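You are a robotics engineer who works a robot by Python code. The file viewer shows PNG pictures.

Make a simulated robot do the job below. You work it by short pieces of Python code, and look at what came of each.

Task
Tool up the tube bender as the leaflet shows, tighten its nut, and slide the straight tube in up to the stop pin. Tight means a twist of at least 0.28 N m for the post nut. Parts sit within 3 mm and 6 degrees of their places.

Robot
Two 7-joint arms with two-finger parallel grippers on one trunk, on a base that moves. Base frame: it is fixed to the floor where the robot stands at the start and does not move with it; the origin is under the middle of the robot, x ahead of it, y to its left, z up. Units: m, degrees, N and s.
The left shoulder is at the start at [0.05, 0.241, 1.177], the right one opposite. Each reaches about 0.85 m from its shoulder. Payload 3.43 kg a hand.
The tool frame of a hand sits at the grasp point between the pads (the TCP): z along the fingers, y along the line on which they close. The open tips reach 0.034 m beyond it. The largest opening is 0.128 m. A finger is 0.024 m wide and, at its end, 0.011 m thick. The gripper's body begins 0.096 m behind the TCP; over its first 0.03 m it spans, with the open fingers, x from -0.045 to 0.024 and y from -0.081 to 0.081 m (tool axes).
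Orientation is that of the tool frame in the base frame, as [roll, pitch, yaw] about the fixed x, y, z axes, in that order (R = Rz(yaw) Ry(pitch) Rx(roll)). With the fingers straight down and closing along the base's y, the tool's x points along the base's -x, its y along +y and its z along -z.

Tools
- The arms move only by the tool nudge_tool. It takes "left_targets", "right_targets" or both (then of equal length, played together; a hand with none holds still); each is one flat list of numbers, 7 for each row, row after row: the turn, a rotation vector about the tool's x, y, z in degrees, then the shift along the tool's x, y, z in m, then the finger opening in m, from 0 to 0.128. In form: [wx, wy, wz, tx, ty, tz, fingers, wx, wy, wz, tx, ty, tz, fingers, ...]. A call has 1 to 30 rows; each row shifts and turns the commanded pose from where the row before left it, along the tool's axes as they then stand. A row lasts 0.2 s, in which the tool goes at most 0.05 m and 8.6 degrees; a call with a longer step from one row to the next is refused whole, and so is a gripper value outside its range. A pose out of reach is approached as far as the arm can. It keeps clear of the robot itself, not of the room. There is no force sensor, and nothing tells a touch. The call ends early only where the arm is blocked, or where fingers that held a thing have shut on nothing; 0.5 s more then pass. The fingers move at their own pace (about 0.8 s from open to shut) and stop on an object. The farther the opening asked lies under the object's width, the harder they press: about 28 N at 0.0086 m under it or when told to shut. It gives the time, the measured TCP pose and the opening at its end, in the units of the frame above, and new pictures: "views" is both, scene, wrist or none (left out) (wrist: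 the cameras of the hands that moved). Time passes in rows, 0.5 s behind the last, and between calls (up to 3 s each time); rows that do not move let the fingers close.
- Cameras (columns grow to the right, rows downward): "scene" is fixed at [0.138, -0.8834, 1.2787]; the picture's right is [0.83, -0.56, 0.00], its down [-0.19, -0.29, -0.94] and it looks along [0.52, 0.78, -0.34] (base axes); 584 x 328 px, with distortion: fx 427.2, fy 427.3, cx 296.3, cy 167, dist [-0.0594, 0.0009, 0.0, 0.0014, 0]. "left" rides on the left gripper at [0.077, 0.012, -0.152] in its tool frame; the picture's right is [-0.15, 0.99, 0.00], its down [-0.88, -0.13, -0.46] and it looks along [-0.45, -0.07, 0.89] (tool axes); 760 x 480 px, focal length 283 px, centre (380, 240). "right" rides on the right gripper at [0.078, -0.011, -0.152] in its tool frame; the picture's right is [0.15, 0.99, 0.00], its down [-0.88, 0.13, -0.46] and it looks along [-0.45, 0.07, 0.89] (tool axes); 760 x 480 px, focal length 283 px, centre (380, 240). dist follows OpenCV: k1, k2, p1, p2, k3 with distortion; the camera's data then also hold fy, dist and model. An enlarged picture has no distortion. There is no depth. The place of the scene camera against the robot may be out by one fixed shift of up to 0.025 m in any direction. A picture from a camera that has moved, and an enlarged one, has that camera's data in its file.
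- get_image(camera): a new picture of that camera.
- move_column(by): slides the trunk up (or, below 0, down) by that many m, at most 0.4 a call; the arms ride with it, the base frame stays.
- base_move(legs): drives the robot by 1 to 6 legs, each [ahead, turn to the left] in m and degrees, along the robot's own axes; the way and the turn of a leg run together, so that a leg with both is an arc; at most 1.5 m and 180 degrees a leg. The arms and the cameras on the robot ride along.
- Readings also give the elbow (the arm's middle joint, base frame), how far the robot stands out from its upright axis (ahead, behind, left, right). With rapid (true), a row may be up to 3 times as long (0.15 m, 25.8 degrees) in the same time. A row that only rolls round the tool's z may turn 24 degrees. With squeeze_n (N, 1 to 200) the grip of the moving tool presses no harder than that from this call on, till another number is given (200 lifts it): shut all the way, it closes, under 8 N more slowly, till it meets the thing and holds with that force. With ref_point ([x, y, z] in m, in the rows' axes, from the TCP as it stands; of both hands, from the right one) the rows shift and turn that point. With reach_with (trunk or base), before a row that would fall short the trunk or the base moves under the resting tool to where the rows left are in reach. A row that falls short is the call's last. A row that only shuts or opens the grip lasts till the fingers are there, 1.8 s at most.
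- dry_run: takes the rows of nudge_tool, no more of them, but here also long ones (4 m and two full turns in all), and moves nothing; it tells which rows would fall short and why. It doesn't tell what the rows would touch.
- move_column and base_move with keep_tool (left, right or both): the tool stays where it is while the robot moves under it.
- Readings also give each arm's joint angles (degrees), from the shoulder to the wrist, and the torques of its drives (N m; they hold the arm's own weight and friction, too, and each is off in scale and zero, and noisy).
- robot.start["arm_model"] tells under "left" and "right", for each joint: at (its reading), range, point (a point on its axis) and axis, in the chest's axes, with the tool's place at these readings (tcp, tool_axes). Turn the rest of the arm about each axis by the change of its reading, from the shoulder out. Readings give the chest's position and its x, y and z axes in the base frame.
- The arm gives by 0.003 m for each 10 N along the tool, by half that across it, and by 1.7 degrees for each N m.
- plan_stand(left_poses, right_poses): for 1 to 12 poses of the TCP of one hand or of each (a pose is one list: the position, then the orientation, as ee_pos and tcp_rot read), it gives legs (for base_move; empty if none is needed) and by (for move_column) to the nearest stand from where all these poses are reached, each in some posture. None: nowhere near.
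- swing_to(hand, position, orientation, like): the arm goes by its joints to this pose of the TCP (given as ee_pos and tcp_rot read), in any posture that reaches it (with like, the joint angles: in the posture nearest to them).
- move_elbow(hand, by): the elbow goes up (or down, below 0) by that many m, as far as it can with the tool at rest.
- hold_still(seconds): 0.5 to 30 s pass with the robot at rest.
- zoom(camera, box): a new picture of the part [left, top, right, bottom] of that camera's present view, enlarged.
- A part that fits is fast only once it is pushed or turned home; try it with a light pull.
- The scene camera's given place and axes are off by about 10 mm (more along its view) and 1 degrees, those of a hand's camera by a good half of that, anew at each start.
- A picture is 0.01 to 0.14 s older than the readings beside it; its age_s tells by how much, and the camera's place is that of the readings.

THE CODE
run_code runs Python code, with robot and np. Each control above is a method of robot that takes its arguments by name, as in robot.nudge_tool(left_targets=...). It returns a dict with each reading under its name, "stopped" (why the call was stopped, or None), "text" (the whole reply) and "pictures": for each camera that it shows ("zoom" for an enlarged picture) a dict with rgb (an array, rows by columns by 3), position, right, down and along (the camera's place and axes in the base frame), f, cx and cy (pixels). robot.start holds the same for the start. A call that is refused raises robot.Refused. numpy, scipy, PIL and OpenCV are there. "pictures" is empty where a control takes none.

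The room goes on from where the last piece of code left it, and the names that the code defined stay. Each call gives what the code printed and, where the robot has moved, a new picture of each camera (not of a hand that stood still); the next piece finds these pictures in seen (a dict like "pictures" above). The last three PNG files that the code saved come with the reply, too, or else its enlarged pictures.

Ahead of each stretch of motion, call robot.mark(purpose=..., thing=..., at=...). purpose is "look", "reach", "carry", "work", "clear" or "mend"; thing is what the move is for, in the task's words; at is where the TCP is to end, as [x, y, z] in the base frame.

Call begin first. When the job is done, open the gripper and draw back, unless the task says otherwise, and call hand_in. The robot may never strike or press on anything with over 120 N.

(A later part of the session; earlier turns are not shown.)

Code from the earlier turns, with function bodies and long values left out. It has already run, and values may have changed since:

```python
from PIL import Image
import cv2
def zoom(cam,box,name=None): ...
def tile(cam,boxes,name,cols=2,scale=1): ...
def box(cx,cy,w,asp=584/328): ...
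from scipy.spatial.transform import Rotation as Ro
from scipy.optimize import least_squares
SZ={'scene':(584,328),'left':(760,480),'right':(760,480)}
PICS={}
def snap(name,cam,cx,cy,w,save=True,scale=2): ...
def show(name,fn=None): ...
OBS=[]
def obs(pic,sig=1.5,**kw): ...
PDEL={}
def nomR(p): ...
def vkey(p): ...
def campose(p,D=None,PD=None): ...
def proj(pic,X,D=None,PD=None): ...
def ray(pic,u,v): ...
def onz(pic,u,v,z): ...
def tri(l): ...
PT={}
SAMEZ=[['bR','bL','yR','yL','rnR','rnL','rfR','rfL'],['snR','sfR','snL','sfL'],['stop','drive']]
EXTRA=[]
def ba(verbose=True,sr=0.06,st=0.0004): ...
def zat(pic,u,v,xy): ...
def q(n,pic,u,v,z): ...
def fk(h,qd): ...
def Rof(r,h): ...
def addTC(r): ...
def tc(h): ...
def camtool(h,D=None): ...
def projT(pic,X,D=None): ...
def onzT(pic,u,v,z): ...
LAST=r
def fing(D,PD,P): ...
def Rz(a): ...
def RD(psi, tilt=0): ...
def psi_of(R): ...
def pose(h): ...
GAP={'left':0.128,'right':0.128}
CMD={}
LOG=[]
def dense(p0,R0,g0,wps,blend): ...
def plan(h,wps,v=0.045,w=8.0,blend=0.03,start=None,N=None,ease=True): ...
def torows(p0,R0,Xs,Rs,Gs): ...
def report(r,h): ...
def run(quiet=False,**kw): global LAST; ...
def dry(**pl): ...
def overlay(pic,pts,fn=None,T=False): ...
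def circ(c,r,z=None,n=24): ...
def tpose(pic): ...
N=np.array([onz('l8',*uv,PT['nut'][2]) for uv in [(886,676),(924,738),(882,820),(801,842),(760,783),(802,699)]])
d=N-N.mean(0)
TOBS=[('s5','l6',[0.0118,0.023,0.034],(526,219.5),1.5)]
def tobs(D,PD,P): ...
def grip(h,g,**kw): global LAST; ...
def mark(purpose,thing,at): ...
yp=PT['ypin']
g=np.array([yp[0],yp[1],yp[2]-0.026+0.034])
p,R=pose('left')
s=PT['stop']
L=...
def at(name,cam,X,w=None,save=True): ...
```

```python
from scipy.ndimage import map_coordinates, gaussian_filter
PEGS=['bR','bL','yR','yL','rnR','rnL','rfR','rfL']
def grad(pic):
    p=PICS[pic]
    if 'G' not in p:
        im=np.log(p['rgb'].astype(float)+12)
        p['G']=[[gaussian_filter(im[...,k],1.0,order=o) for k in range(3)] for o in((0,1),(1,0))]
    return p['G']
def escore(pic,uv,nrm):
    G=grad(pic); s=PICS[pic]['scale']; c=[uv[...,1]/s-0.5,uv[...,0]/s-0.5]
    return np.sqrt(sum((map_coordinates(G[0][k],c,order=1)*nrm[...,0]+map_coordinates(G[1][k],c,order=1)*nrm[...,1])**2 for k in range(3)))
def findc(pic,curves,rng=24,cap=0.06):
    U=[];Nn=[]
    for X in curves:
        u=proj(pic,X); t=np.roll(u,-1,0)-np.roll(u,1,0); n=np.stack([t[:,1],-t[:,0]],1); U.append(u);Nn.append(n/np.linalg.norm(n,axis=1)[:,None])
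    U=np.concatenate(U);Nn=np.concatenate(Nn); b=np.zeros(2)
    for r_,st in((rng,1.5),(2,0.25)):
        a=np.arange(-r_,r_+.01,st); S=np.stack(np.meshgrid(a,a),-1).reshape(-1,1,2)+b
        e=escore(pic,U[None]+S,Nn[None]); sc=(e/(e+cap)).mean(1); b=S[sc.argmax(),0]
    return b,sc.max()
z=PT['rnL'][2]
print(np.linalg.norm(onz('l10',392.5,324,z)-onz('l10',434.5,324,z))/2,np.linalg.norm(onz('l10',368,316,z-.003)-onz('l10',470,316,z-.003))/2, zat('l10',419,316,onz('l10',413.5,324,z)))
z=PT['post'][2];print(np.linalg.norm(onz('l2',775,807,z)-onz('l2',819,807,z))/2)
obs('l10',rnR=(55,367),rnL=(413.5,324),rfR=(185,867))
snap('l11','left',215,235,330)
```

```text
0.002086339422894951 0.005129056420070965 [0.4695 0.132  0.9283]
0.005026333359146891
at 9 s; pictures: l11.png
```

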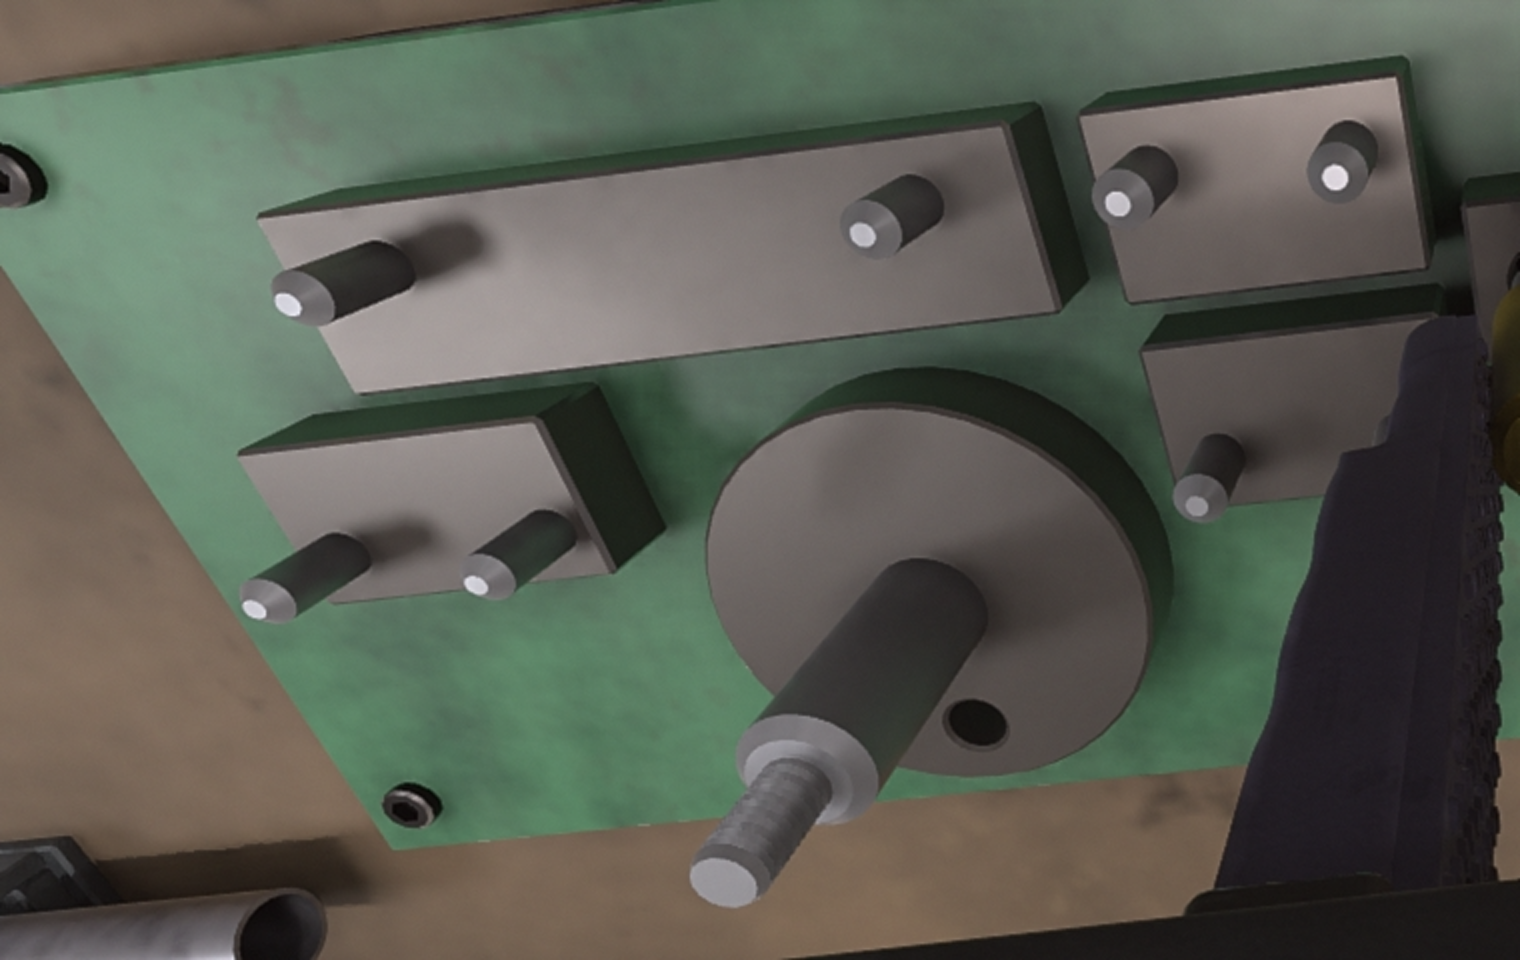

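```python
obs('l11',bR=(288,305),bL=(862,235),yR=(254,608),yL=(475,585),post=(723,882),drive=(975,725),sfR=(407,808))
SR,ST=0.12,0.001
ba(['stop','post','drive','bpin'],sr=SR,st=ST)
def pegc(n):
    X=PT[n]
    if n=='post': return [circ(X,0.005,n=40)]
    return [circ(X,0.002,n=20),circ(X,0.005,X[2]-0.003,n=28)]
for n in ['bR','bL','yR','yL','rnR','rnL','rfR','post']: print(n,findc('l11',pegc(n)))
p,R=tpose('l10'); print(p,Ro.from_matrix(R@RD(-4).T).as_rotvec(degrees=True))
s=PT['stop']; print('hole in tool',R.T@(s-p))
zb=zat('s6',601,386,s)[2]; zy=zat('s6',593,303,s)[2]; print(zb,zy)
for k in('l10','s6','r11'): overlay(k,[circ(s,0.006,zb),circ(s,0.009,zy)])
```

```text
scene [1.16 1.03 0.5 ] [-10.6  10.1   0.8] sd [0.04 0.07 0.07] [1.4 1.1 2.2]
left [-0.12  0.56 -0.29] [-7.   3.1  2.4] sd [0.11 0.09 0.06] [0.4 0.4 0.8]
right [-0.21 -0.05  0.2 ] [-2.4 -0.2  7.6] sd [0.11 0.09 0.06] [0.4 0.4 0.8]
bpin [0.6816 0.4779 0.9103] [0.8 1.  0.9]
drive [0.5732 0.0187 0.9104] [0.7 0.5 0.9]
post [0.5421 0.0214 0.9916] [0.6 0.5 0.8]
stop [0.4991 0.1617 0.9104] [0.6 0.5 0.9]
cost 36.244216148201 438 max view dev 0.12098596567711 0.0018337485961146605
bR (array([1., 0.]), np.float64(0.7872698786846307))
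bL (array([0.25, 0.  ]), np.float64(0.7099930517627415))
yR (array([0. , 1.5]), np.float64(0.7576882740811786))
yL (array([0., 1.]), np.float64(0.7350322635534932))
rnR (array([0.  , 0.25]), np.float64(0.7539804583610614))
rnL (array([0.75, 0.25]), np.float64(0.7828979300895367))
rfR (array([0.5 , 0.25]), np.float64(0.7795413116180289))
post (array([0.5, 1. ]), np.float64(0.8130599144337349))
[0.4994 0.1609 0.9933] [0.0831 0.0094 0.3375]
hole in tool [0.0003 0.0007 0.083 ]
0.9166325552785843 0.936014433835865
at 9 s; pictures: l10.png, s6.png, r11.png
```

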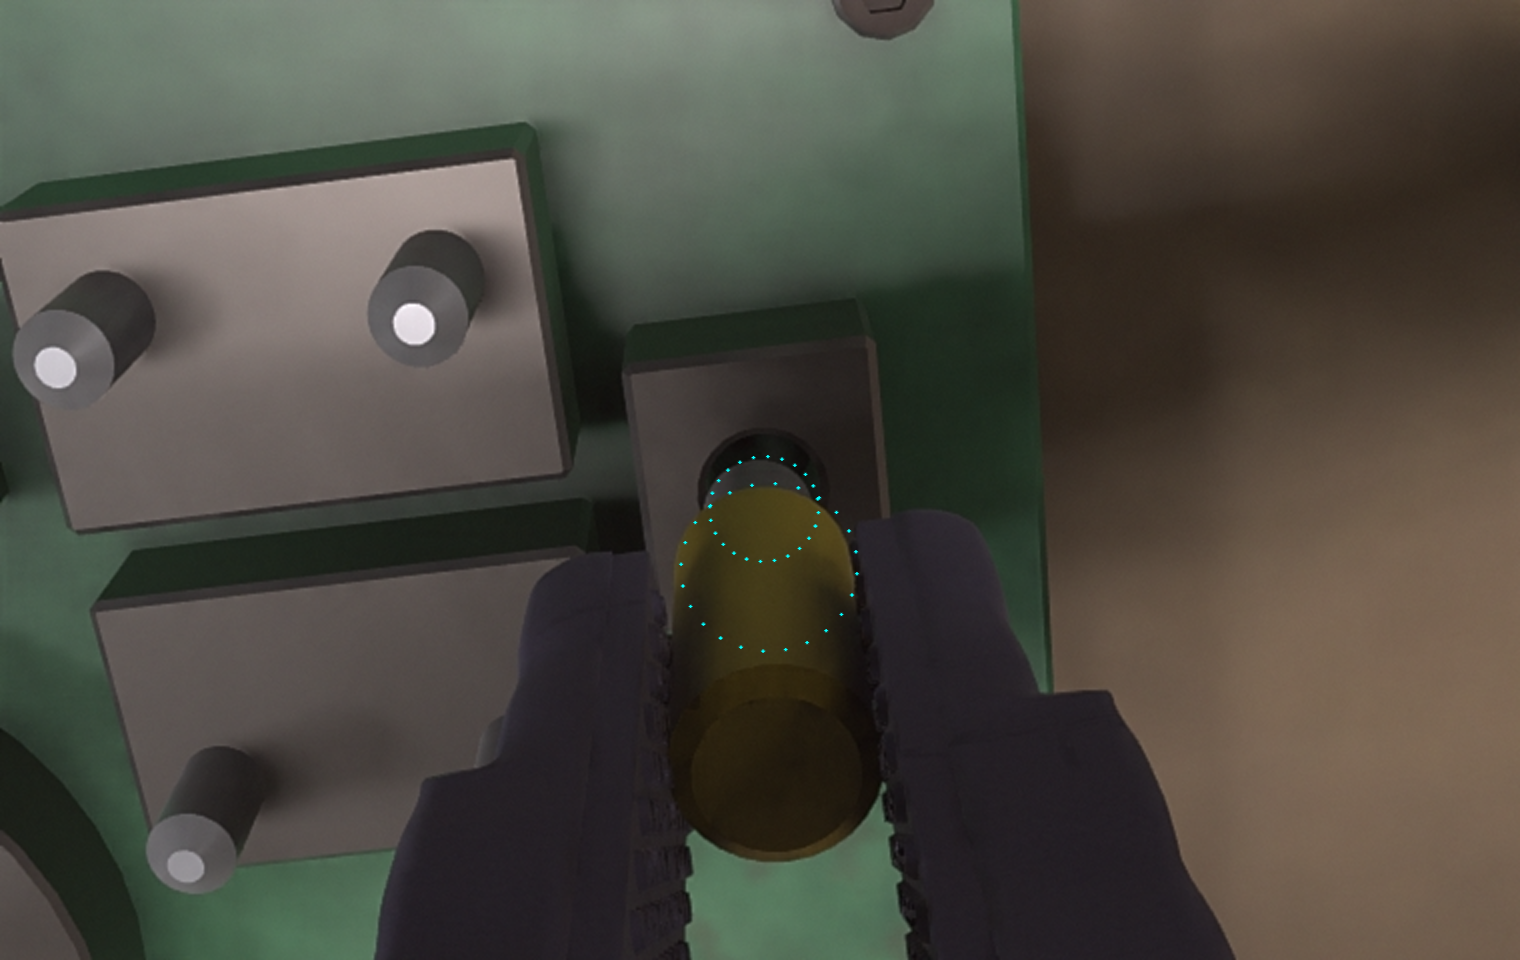

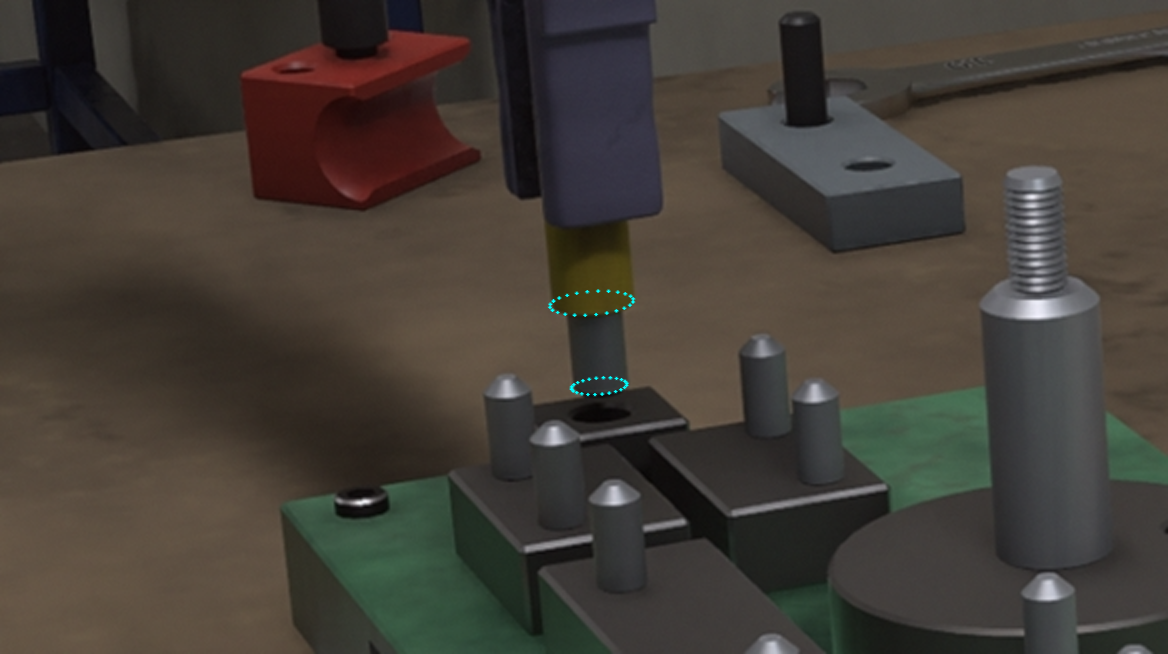

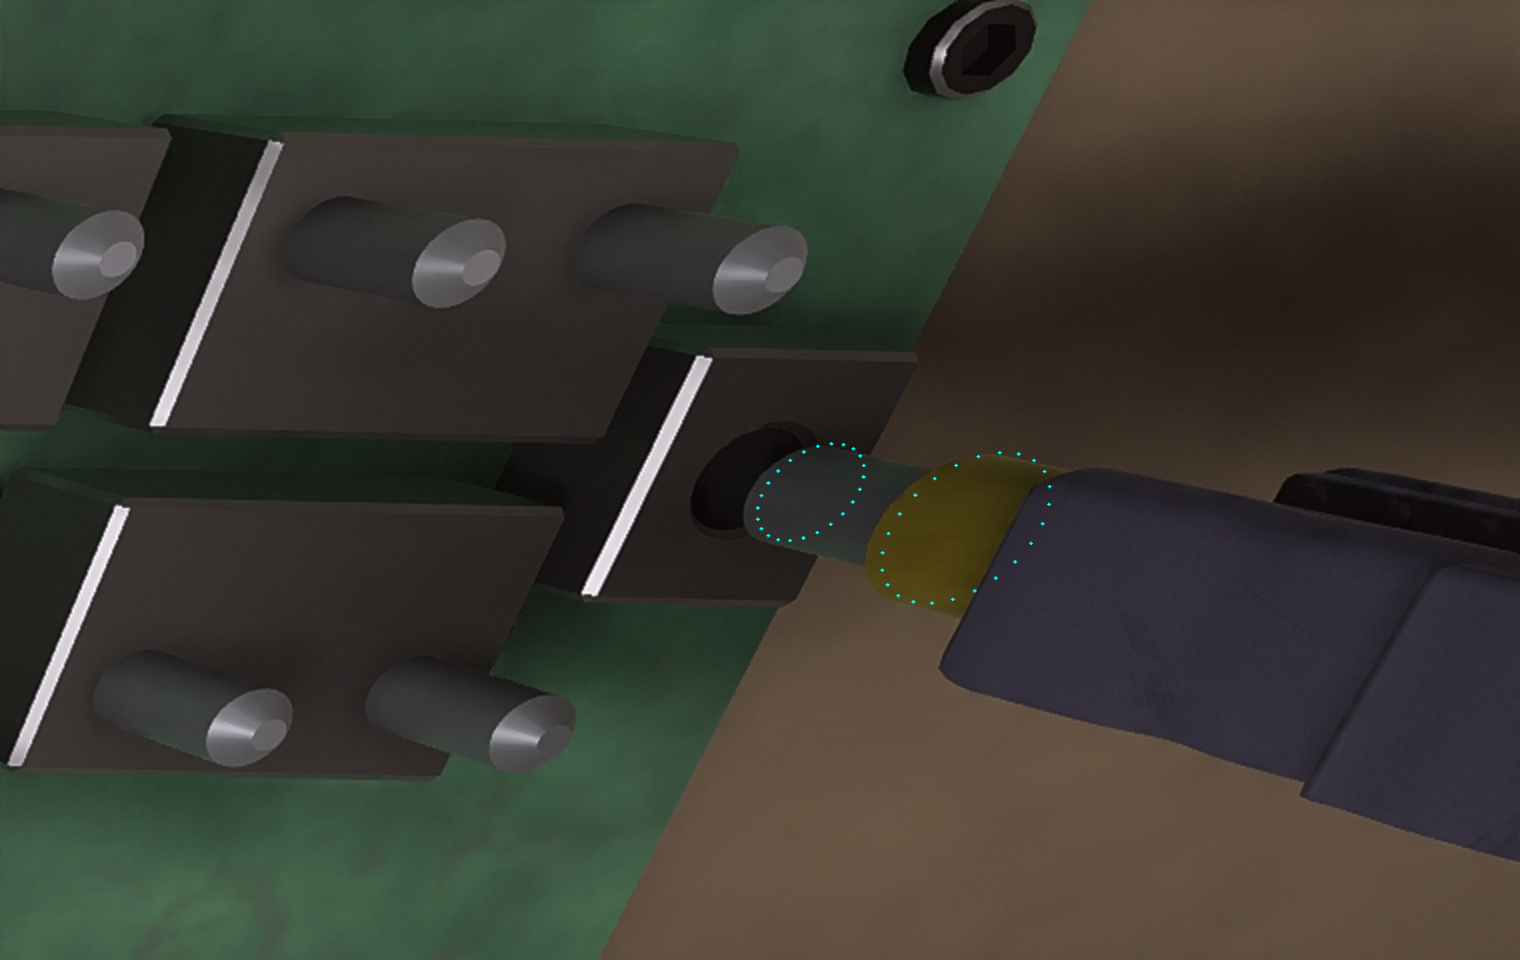

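```python
CMD['left']=tpose('l10')
def go(h,wps,**kw): return plan(h,wps,start=CMD[h],**kw)
p,R=CMD['left']; t=p+[-0.0004,0.0007,0]
mark('carry','stop pin',t-[0,0,0.0255])
run(left=go('left',[(t-[0,0,0.002],R),(t-[0,0,0.0282],R)],v=0.008,blend=0.001))
at('s7','scene',s+[0,0,0.02]);at('l12','left',PT['rnR'],330,save=False)
def locate(h,names=PEGS+['post'],w=None,thr=0.6,verbose=True,add=False,tag='_loc'):
    p=dict(robot.get_image(camera=h)['pictures'][h]); p['cam']=h;p['scale']=1; PICS['_F']=p; O=[]
    for n in names:
        u=proj('_F',PT[n])
        if not(15<u[0]<745 and 15<u[1]<465): continue
        k=tag+n; snap(k,h,float(u[0]),float(u[1]),253,save=False)
        b,sc=findc(k,pegc(n),rng=36)
        if sc>thr: O.append((k,n,proj(k,PT[n])+b,sc))
    v=vkey(p)
    def res(e): return np.concatenate([(proj(k,PT[n],None,{v:e})-u)/1.2 for k,n,u,sc in O]+[e[:3]/np.radians(SR),e[3:]/ST])
    for it in range(3):
        s_=least_squares(res,np.zeros(6),x_scale=0.001,loss='cauchy' if it else 'soft_l1',f_scale=2); E=np.linalg.norm(s_.fun[:-6].reshape(-1,2),axis=1)
        if it<2: O=[o for o,e in zip(O,E) if e<5]
    PDEL[v]=s_.x; P,R=tpose('_F')
    if add:
        for k,n,u,sc in O: OBS.append((k,n,u[0],u[1],1.5))
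    if verbose: print('located by',[(o[1],round(float(e),1)) for o,e in zip(O,E)],'\n  pos',P,'psi %.2f'%psi_of(R),'zaxis',R[:,2],'vs cmd mm',((P-CMD[h][0])*1000).round(2),'deg',Ro.from_matrix(R@CMD[h][1].T).as_rotvec(degrees=True).round(2))
    return P,R
P,R=locate('left')
overlay('s7',[circ(s,0.009)])
```

```text
left t 10.6 pos [0.4996 0.1594 0.9669] psi -3.71 err mm [ 0.6  -2.17  1.73] deg [ 0.07 -0.17 -0.05] | read [0.4993, 0.1621, 0.9679] gap 0.0172 
   q [97.8, 69.3, -91.6, 141.7, -84.0, 91.5, -99.2] tq [4.12, -1.58, 2.77, -1.22, -0.25, -0.34, -0.02] elb [0.4533, 0.4541, 1.1972] chest [0.1668, -0.019, 1.1761]
located by [('bR', 0.9), ('bL', 0.5), ('yR', 0.9), ('yL', 0.2), ('rnR', 0.5), ('rnL', 0.3), ('rfR', 0.0)] 
  pos [0.4993 0.1609 0.9682] psi -3.73 zaxis [ 0.0015  0.0032 -1.    ] vs cmd mm [ 0.28 -0.71  3.05] deg [ 0.1  -0.1  -0.07]
at 11 s; pictures: scene, left, s7.png
```

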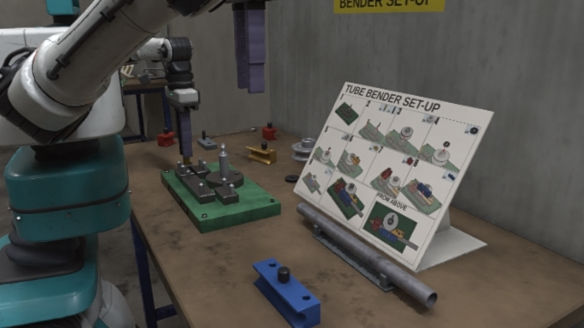

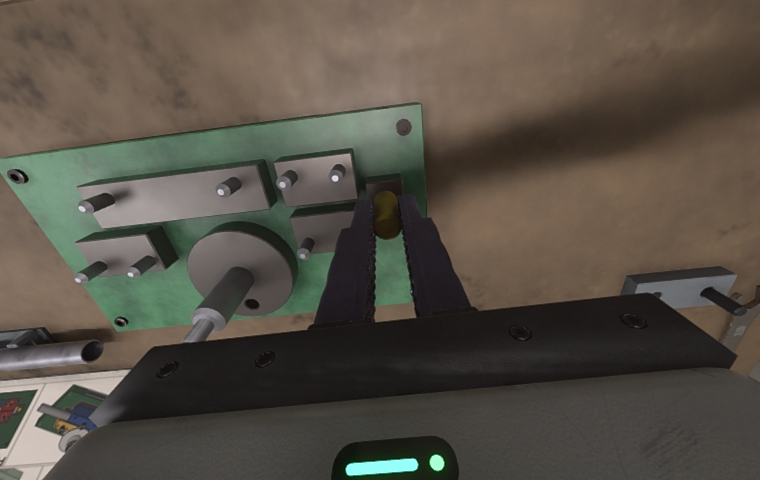

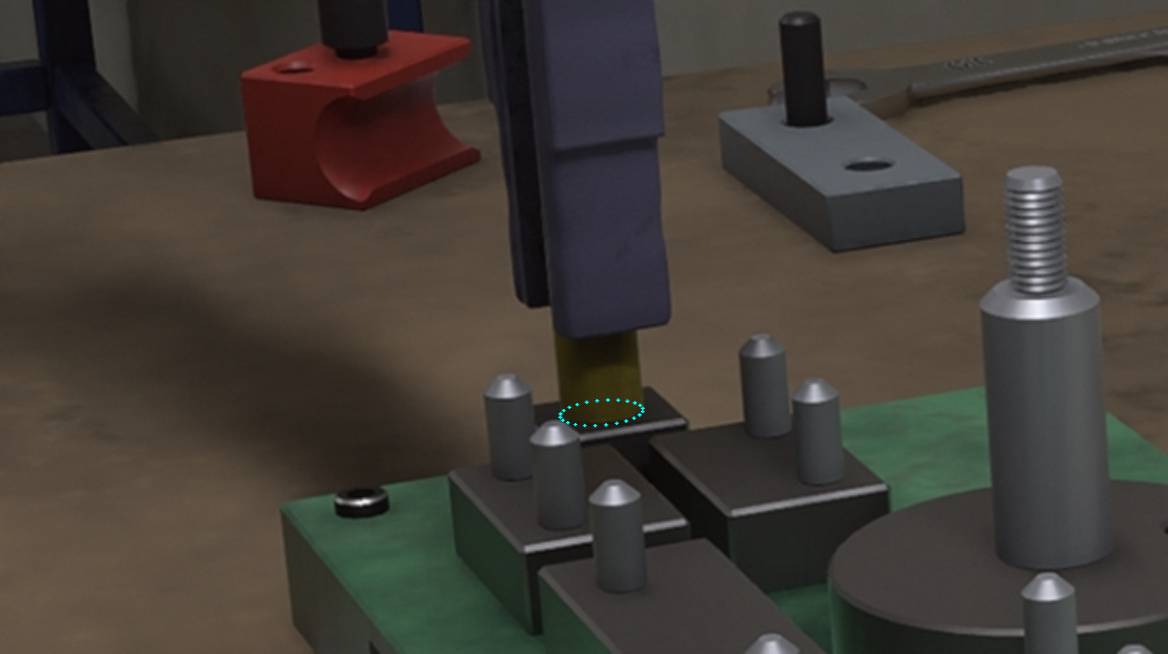

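```python
p,R=CMD['left']; bp=PT['bpin']
mark('clear','stop pin',[p[0],p[1],1.02]); grip('left',0.032)
mark('reach','black drive pin',[bp[0],bp[1],0.924])
L=go('left',[([p[0],p[1],1.04],R),([bp[0],bp[1],1.01],RD(10)),([bp[0],bp[1],0.955],RD(10))],blend=0.035); dry(left=L)
run(left=L)
at('l13','left',bp,253)
overlay('l13',[circ(bp,0.004),PT['hA'],PT['hB'],PT['hC']])
```

```text
left t 11.4 pos [0.5001 0.16   0.9625] psi -3.76 err mm [ 1.1  -1.61 -2.65] deg [ 0.04 -0.02 -0.09] | read [0.5007, 0.1612, 0.9627] gap 0.0321 
   q [97.3, 69.2, -92.0, 141.8, -84.7, 91.1, -99.1] tq [6.95, -0.11, 4.41, -0.73, 0.03, 0.05, -0.01] elb [0.4525, 0.4562, 1.1934] chest [0.1684, -0.0183, 1.1759]
every row is in reach [12]
left t 14.2 pos [0.6839 0.4758 0.9516] psi 10.03 err mm [ 2.3  -2.04 -3.41] deg [-0.24  0.22  0.03] | read [0.6831, 0.4754, 0.9523] gap 0.0321 
   q [87.2, 83.9, -84.9, 79.1, -90.4, 92.3, -162.7] tq [7.37, 1.58, 5.56, -0.11, -0.04, 0.03, 0.04] elb [0.3813, 0.4969, 1.1773] chest [0.1685, -0.0182, 1.1761]
at 14 s; pictures: scene, left, l13.png
```

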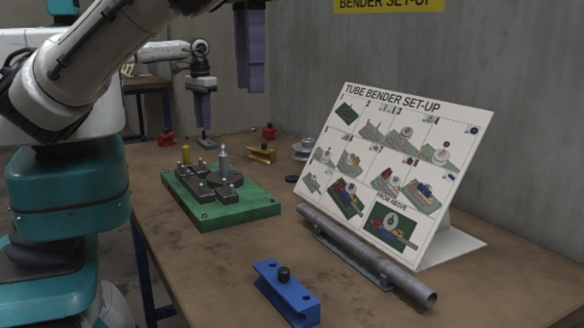

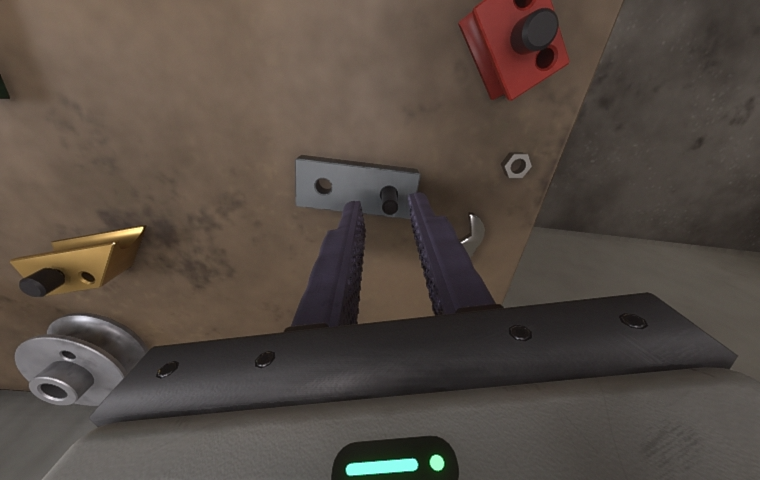

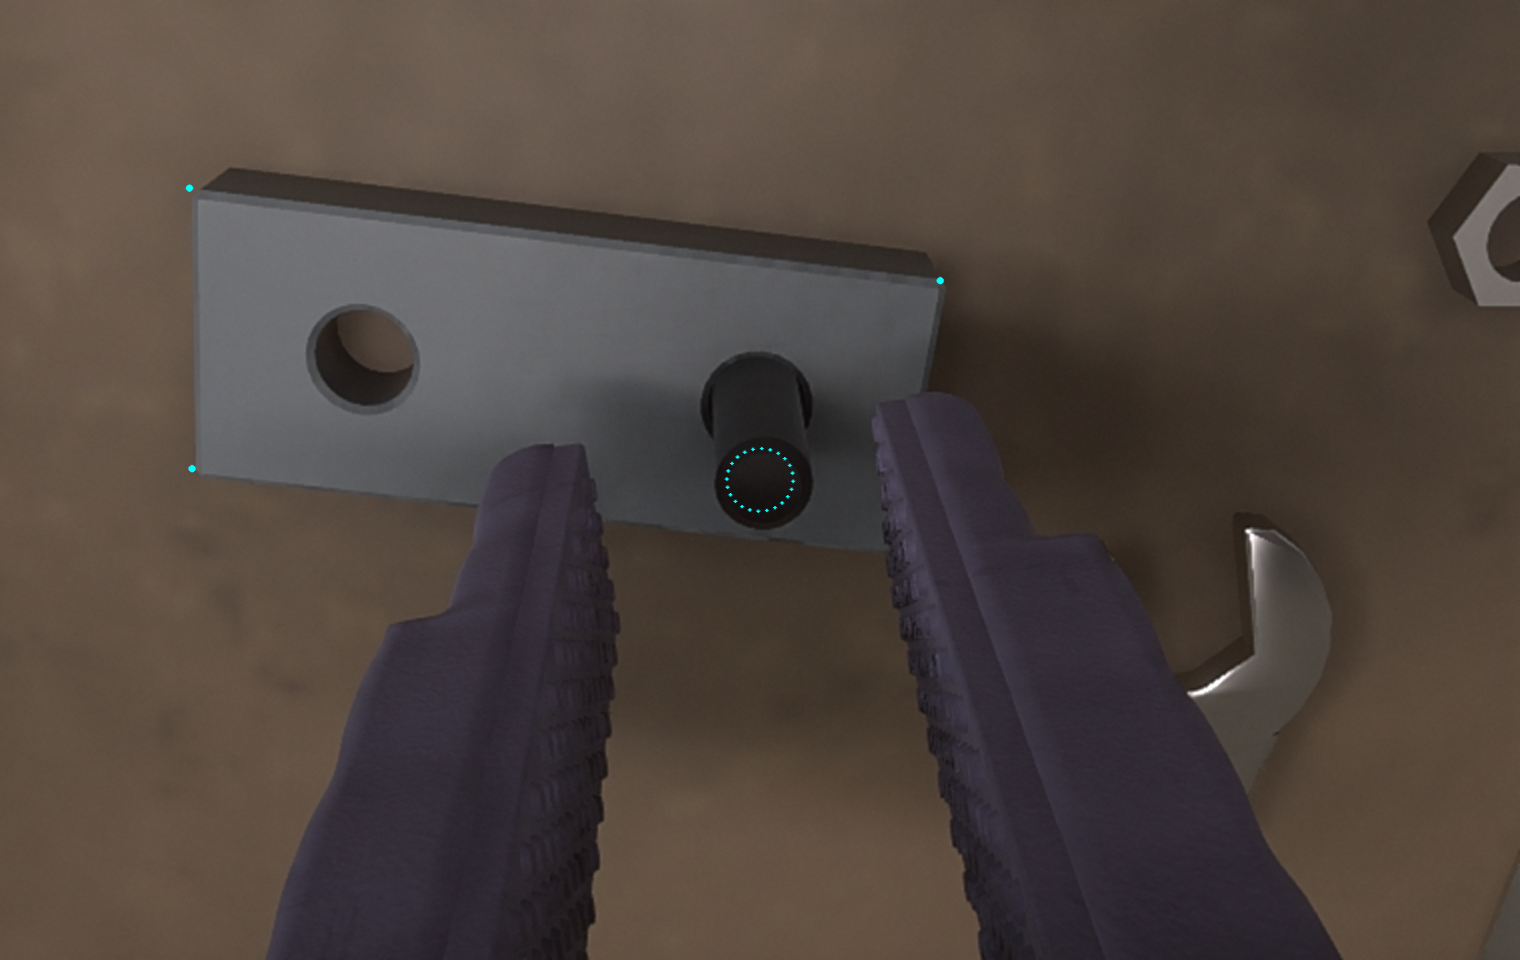

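```python
snap('l14','left',100,320,300);snap('l15','left',520,95,300)
```

```text
at 14 s; pictures: l14.png, l15.png
```

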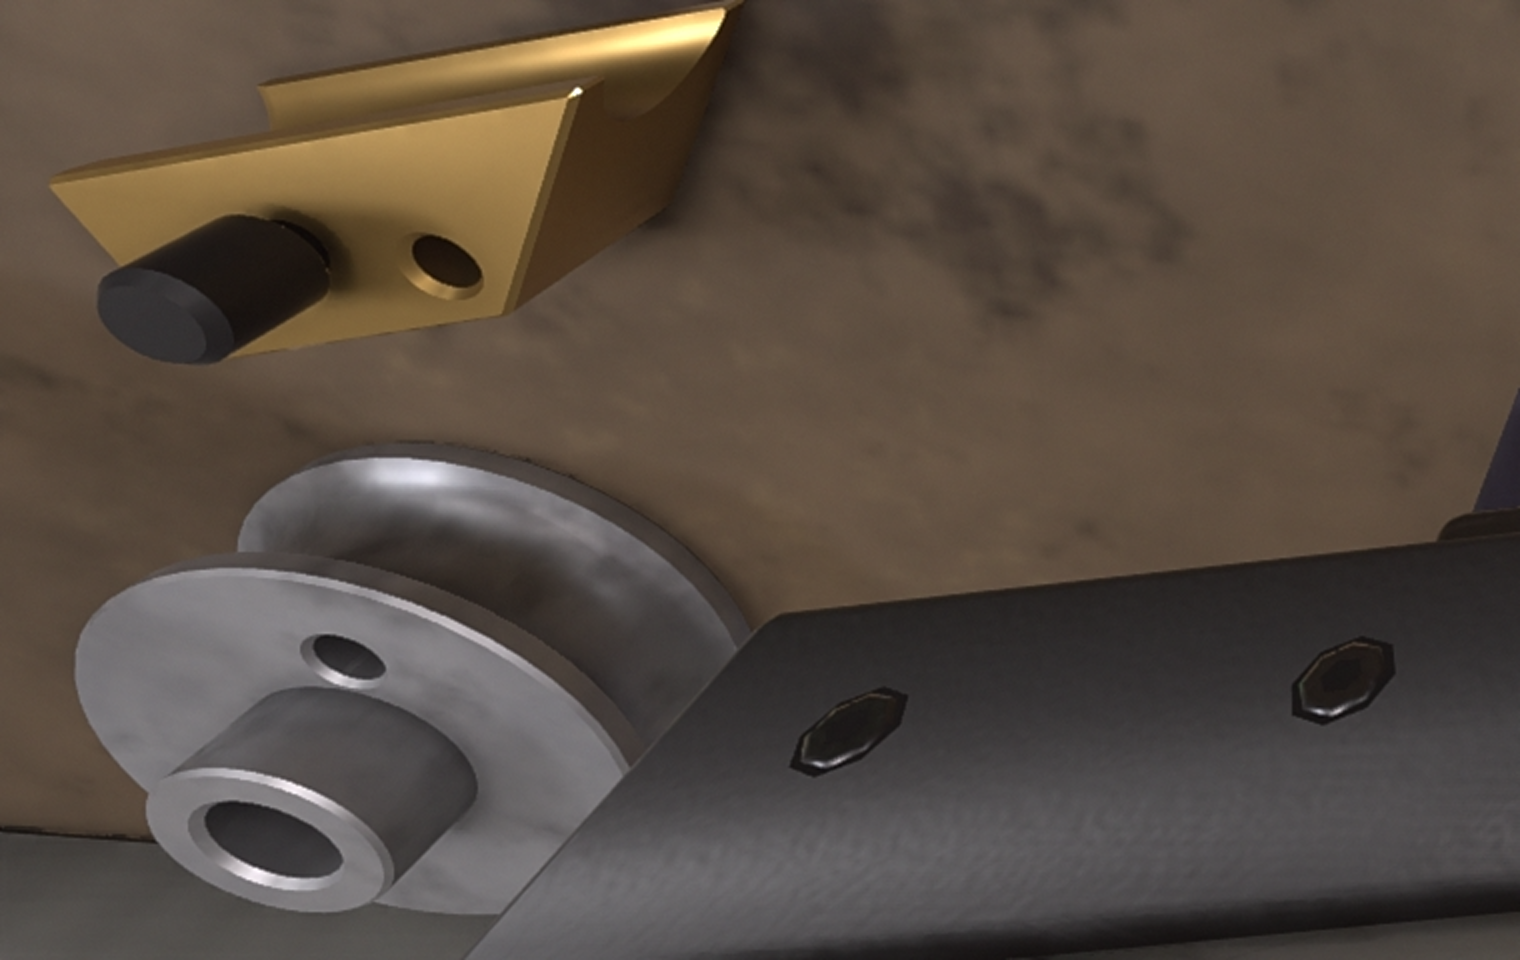

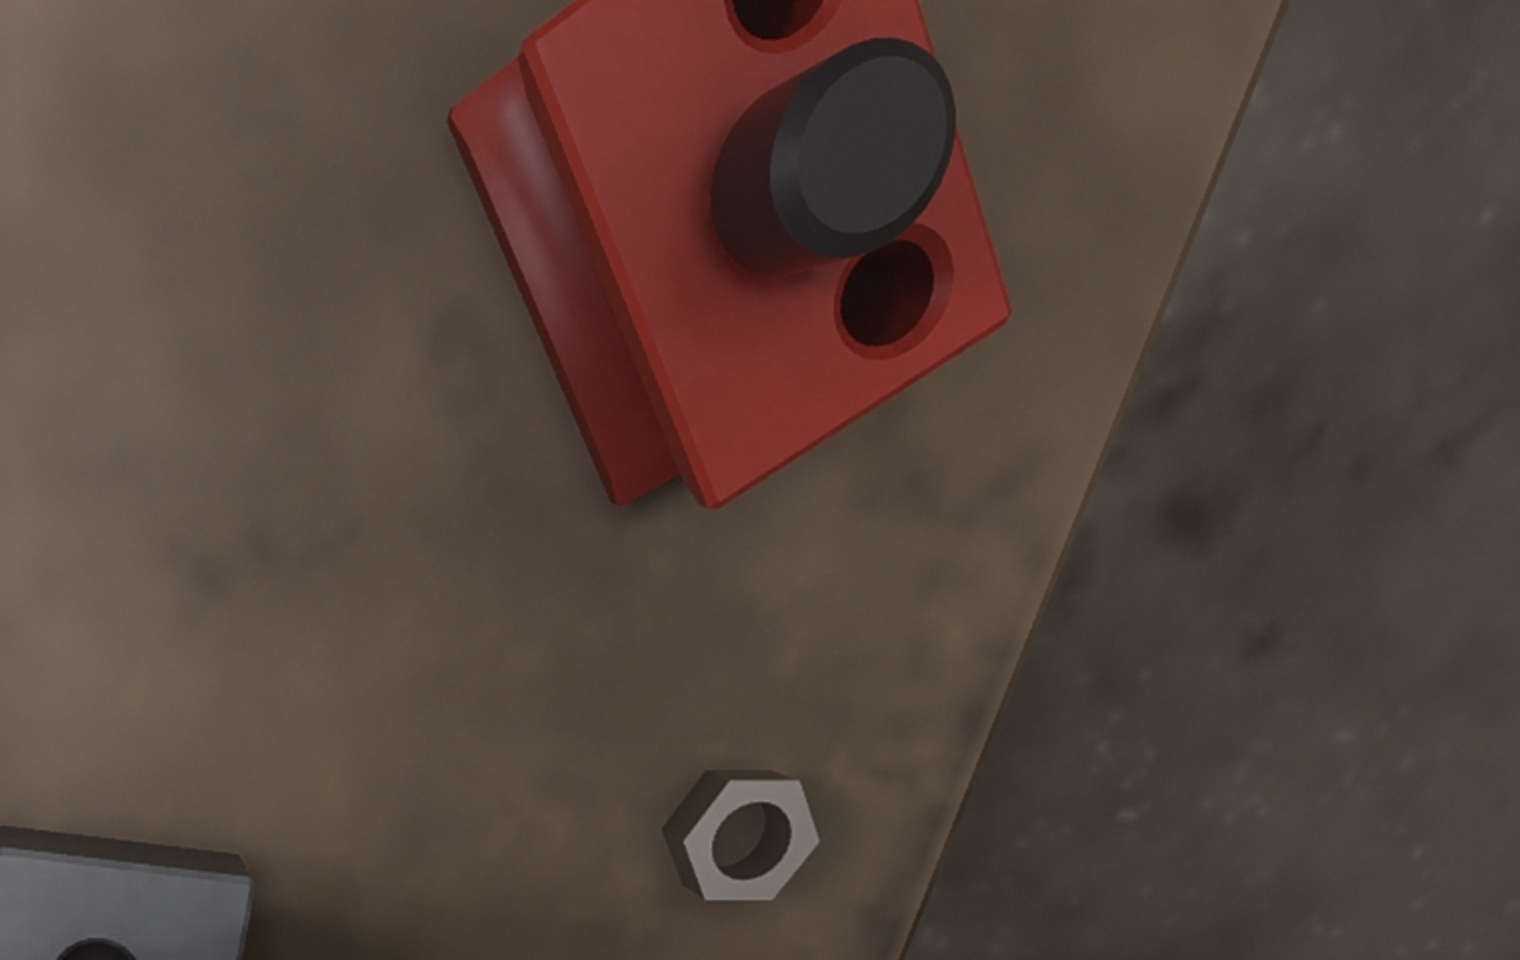

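```python
obs('l14',2.5,ky=(152,323),yb=(442,264),fhole=(343,661),ftop=(266,844))
obs('l15',2,k1=(873,144),r1b=(894,291),nut=(751.5,840.5))
obs('l13',2,bpin=(764,487),hA=(196,196),hB=(943,286),hC=(199,473))
ba(['bpin','drive','post','fhole','ftop','nut','wash'],sr=SR,st=ST)
CMD['left']=tpose('l13'); print(CMD['left'][0])
bp=PT['bpin']; g=bp+[0,0,0.034-0.020]
run(left=go('left',[(g+[0,0,0.015],RD(10),0.028),(g,RD(10),0.028)],v=0.02,blend=0.005))
grip('left',0.0)
snap('l16','left',390,220,126.7)
```

```text
scene [1.15 1.04 0.49] [-10.4  10.2  -0.3] sd [0.04 0.06 0.07] [1.3 1.  2. ]
left [-0.15  0.52 -0.29] [-6.8  3.   2.3] sd [0.11 0.08 0.06] [0.3 0.4 0.7]
right [-0.22 -0.07  0.2 ] [-2.3 -0.3  7.5] sd [0.1  0.09 0.06] [0.4 0.4 0.7]
bpin [0.6821 0.4781 0.91  ] [0.7 0.7 0.8]
drive [0.5735 0.0186 0.9101] [0.6 0.5 0.8]
fhole [0.8593 0.1551 0.8986] [0.9 0.7 0.9]
ftop [0.8884 0.1457 0.9186] [1.  0.7 0.9]
nut [0.6574 0.5835 0.8699] [0.8 1.1 1. ]
post [0.5423 0.0214 0.9914] [0.5 0.5 0.7]
wash [0.7337 0.0094 0.8692] [0.8 0.6 0.9]
cost 38.78306812404719 466 max view dev 0.12141848107048757 0.002122162332585356
[0.6833 0.4756 0.9522]
left t 15.1 pos [0.6832 0.4778 0.9251] psi 9.98 err mm [ 1.04 -0.35  1.14] deg [ 0.18 -0.07 -0.02] | read [0.6831, 0.4791, 0.9233] gap 0.028 
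   q [84.0, 84.1, -86.4, 79.2, -90.3, 87.4, -162.8] tq [8.1, 2.39, 5.78, -0.11, 0.04, 0.1, 0.01] elb [0.3851, 0.4953, 1.173] chest [0.1685, -0.0183, 1.1761]
left t 15.9 pos [0.6833 0.4778 0.9251] psi 9.99 err mm [ 1.1  -0.28  1.17] deg [ 0.17 -0.09 -0.01] | read [0.6832, 0.4791, 0.9234] gap 0.0111 
   q [84.0, 84.1, -86.4, 79.2, -90.3, 87.4, -162.8] tq [7.3, 1.6, 5.74, -0.45, 0.01, 0.11, 0.0] elb [0.3797, 0.4945, 1.1758] chest [0.1685, -0.0183, 1.1761]
at 16 s; pictures: scene, left, l16.png
```

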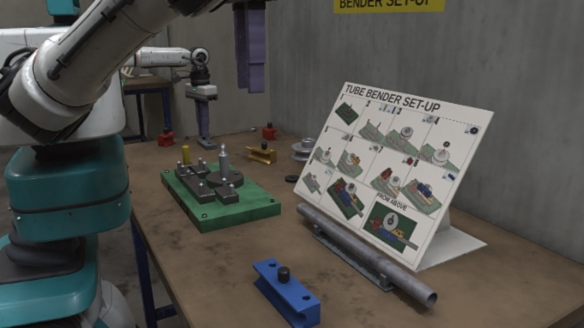

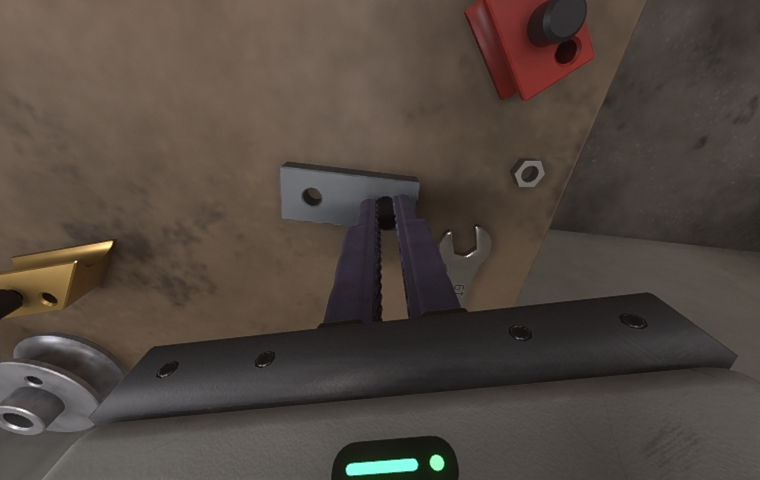

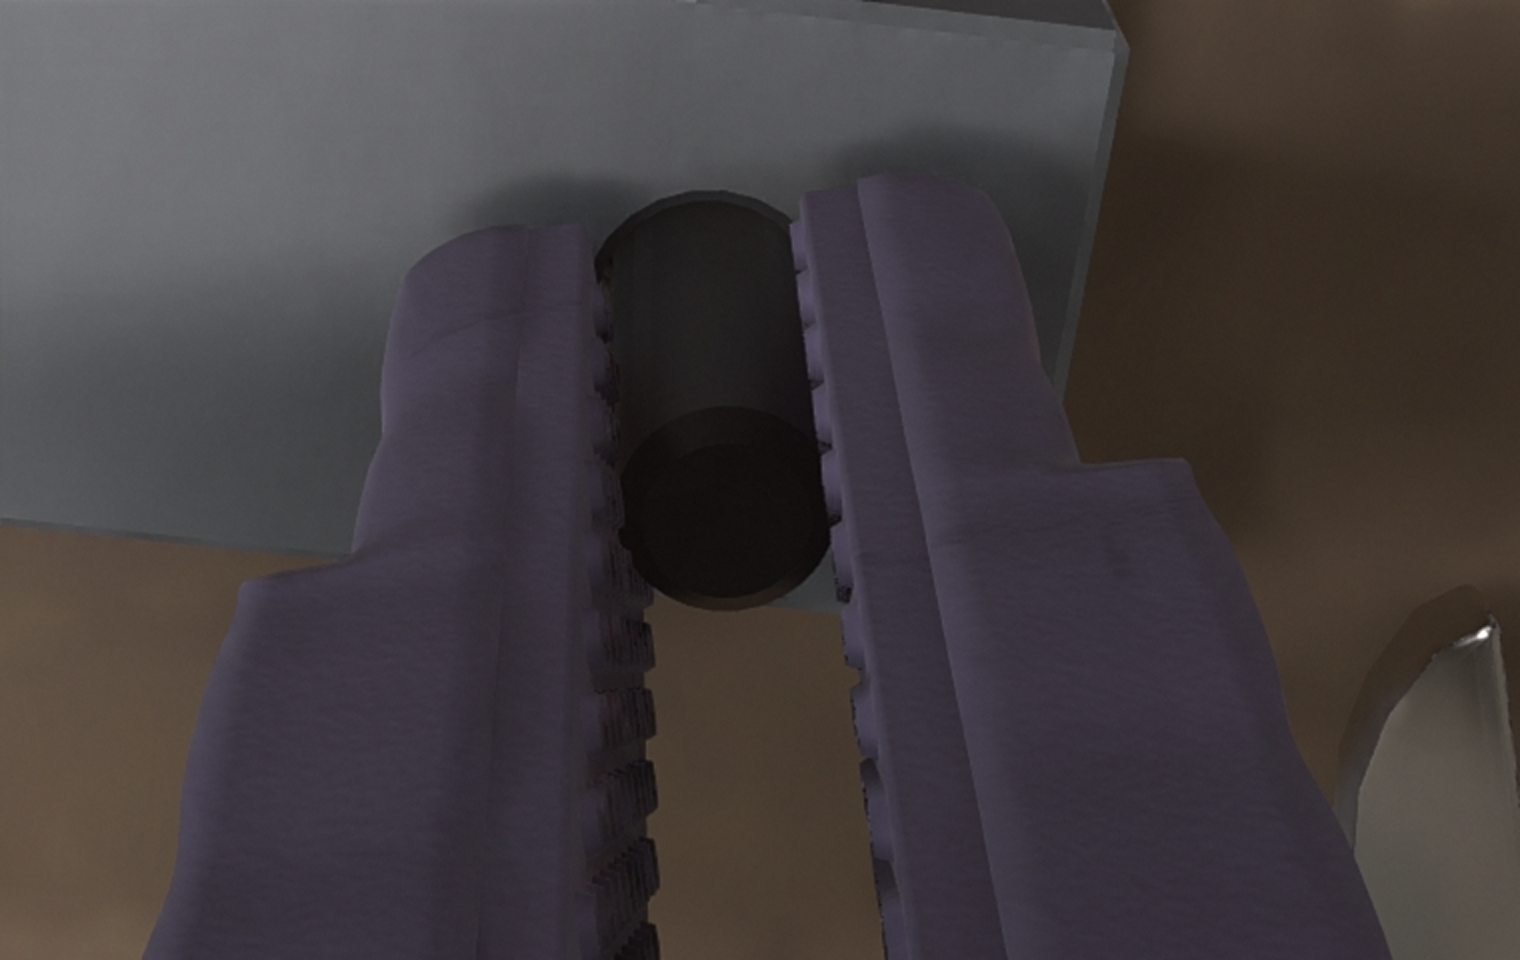

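```python
print(onzT('l16',727,521,0.014))
p,R=CMD['left']; s=PT['drive']
mark('carry','black drive pin',[s[0],s[1],0.953])
L=go('left',[([p[0],p[1],0.955],R),([p[0],p[1],1.0],R),([s[0]+0.008,s[1]+0.015,1.005],RD(-18)),([s[0],s[1],0.978],RD(-18))],blend=0.03); dry(left=L)
run(left=L)
P,R=locate('left',add=True,tag='A')
at('l17','left',s,200);at('s8','scene',s+[0,0,0.02]);at('r12','right',s)
for k in('l17','s8','r12'): overlay(k,[circ(s,0.006,P[2]-0.061)])
```

```text
[0.0011 0.     0.014 ]
every row is in reach [14]
left t 19.2 pos [0.5726 0.021  0.9763] psi -17.66 err mm [-0.92  2.42 -1.74] deg [ 0.31 -0.29  0.34] | read [0.5732, 0.0217, 0.9743] gap 0.0111 
   q [90.6, 36.8, -84.1, 115.8, -87.1, 95.8, -106.5] tq [11.59, 0.77, 5.81, -0.3, 0.01, 0.02, -0.03] elb [0.559, 0.318, 1.1796] chest [0.1681, -0.0177, 1.1753]
located by [('bR', 0.1), ('yR', 0.3), ('yL', 0.2), ('rfR', 0.6), ('rfL', 0.3), ('post', 0.1)] 
  pos [0.5723 0.0208 0.9753] psi -17.72 zaxis [ 0.0049  0.0057 -1.    ] vs cmd mm [-1.23  2.17 -2.69] deg [ 0.33 -0.28  0.28]
at 19 s; pictures: scene, left, l17.png, s8.png, r12.png
```

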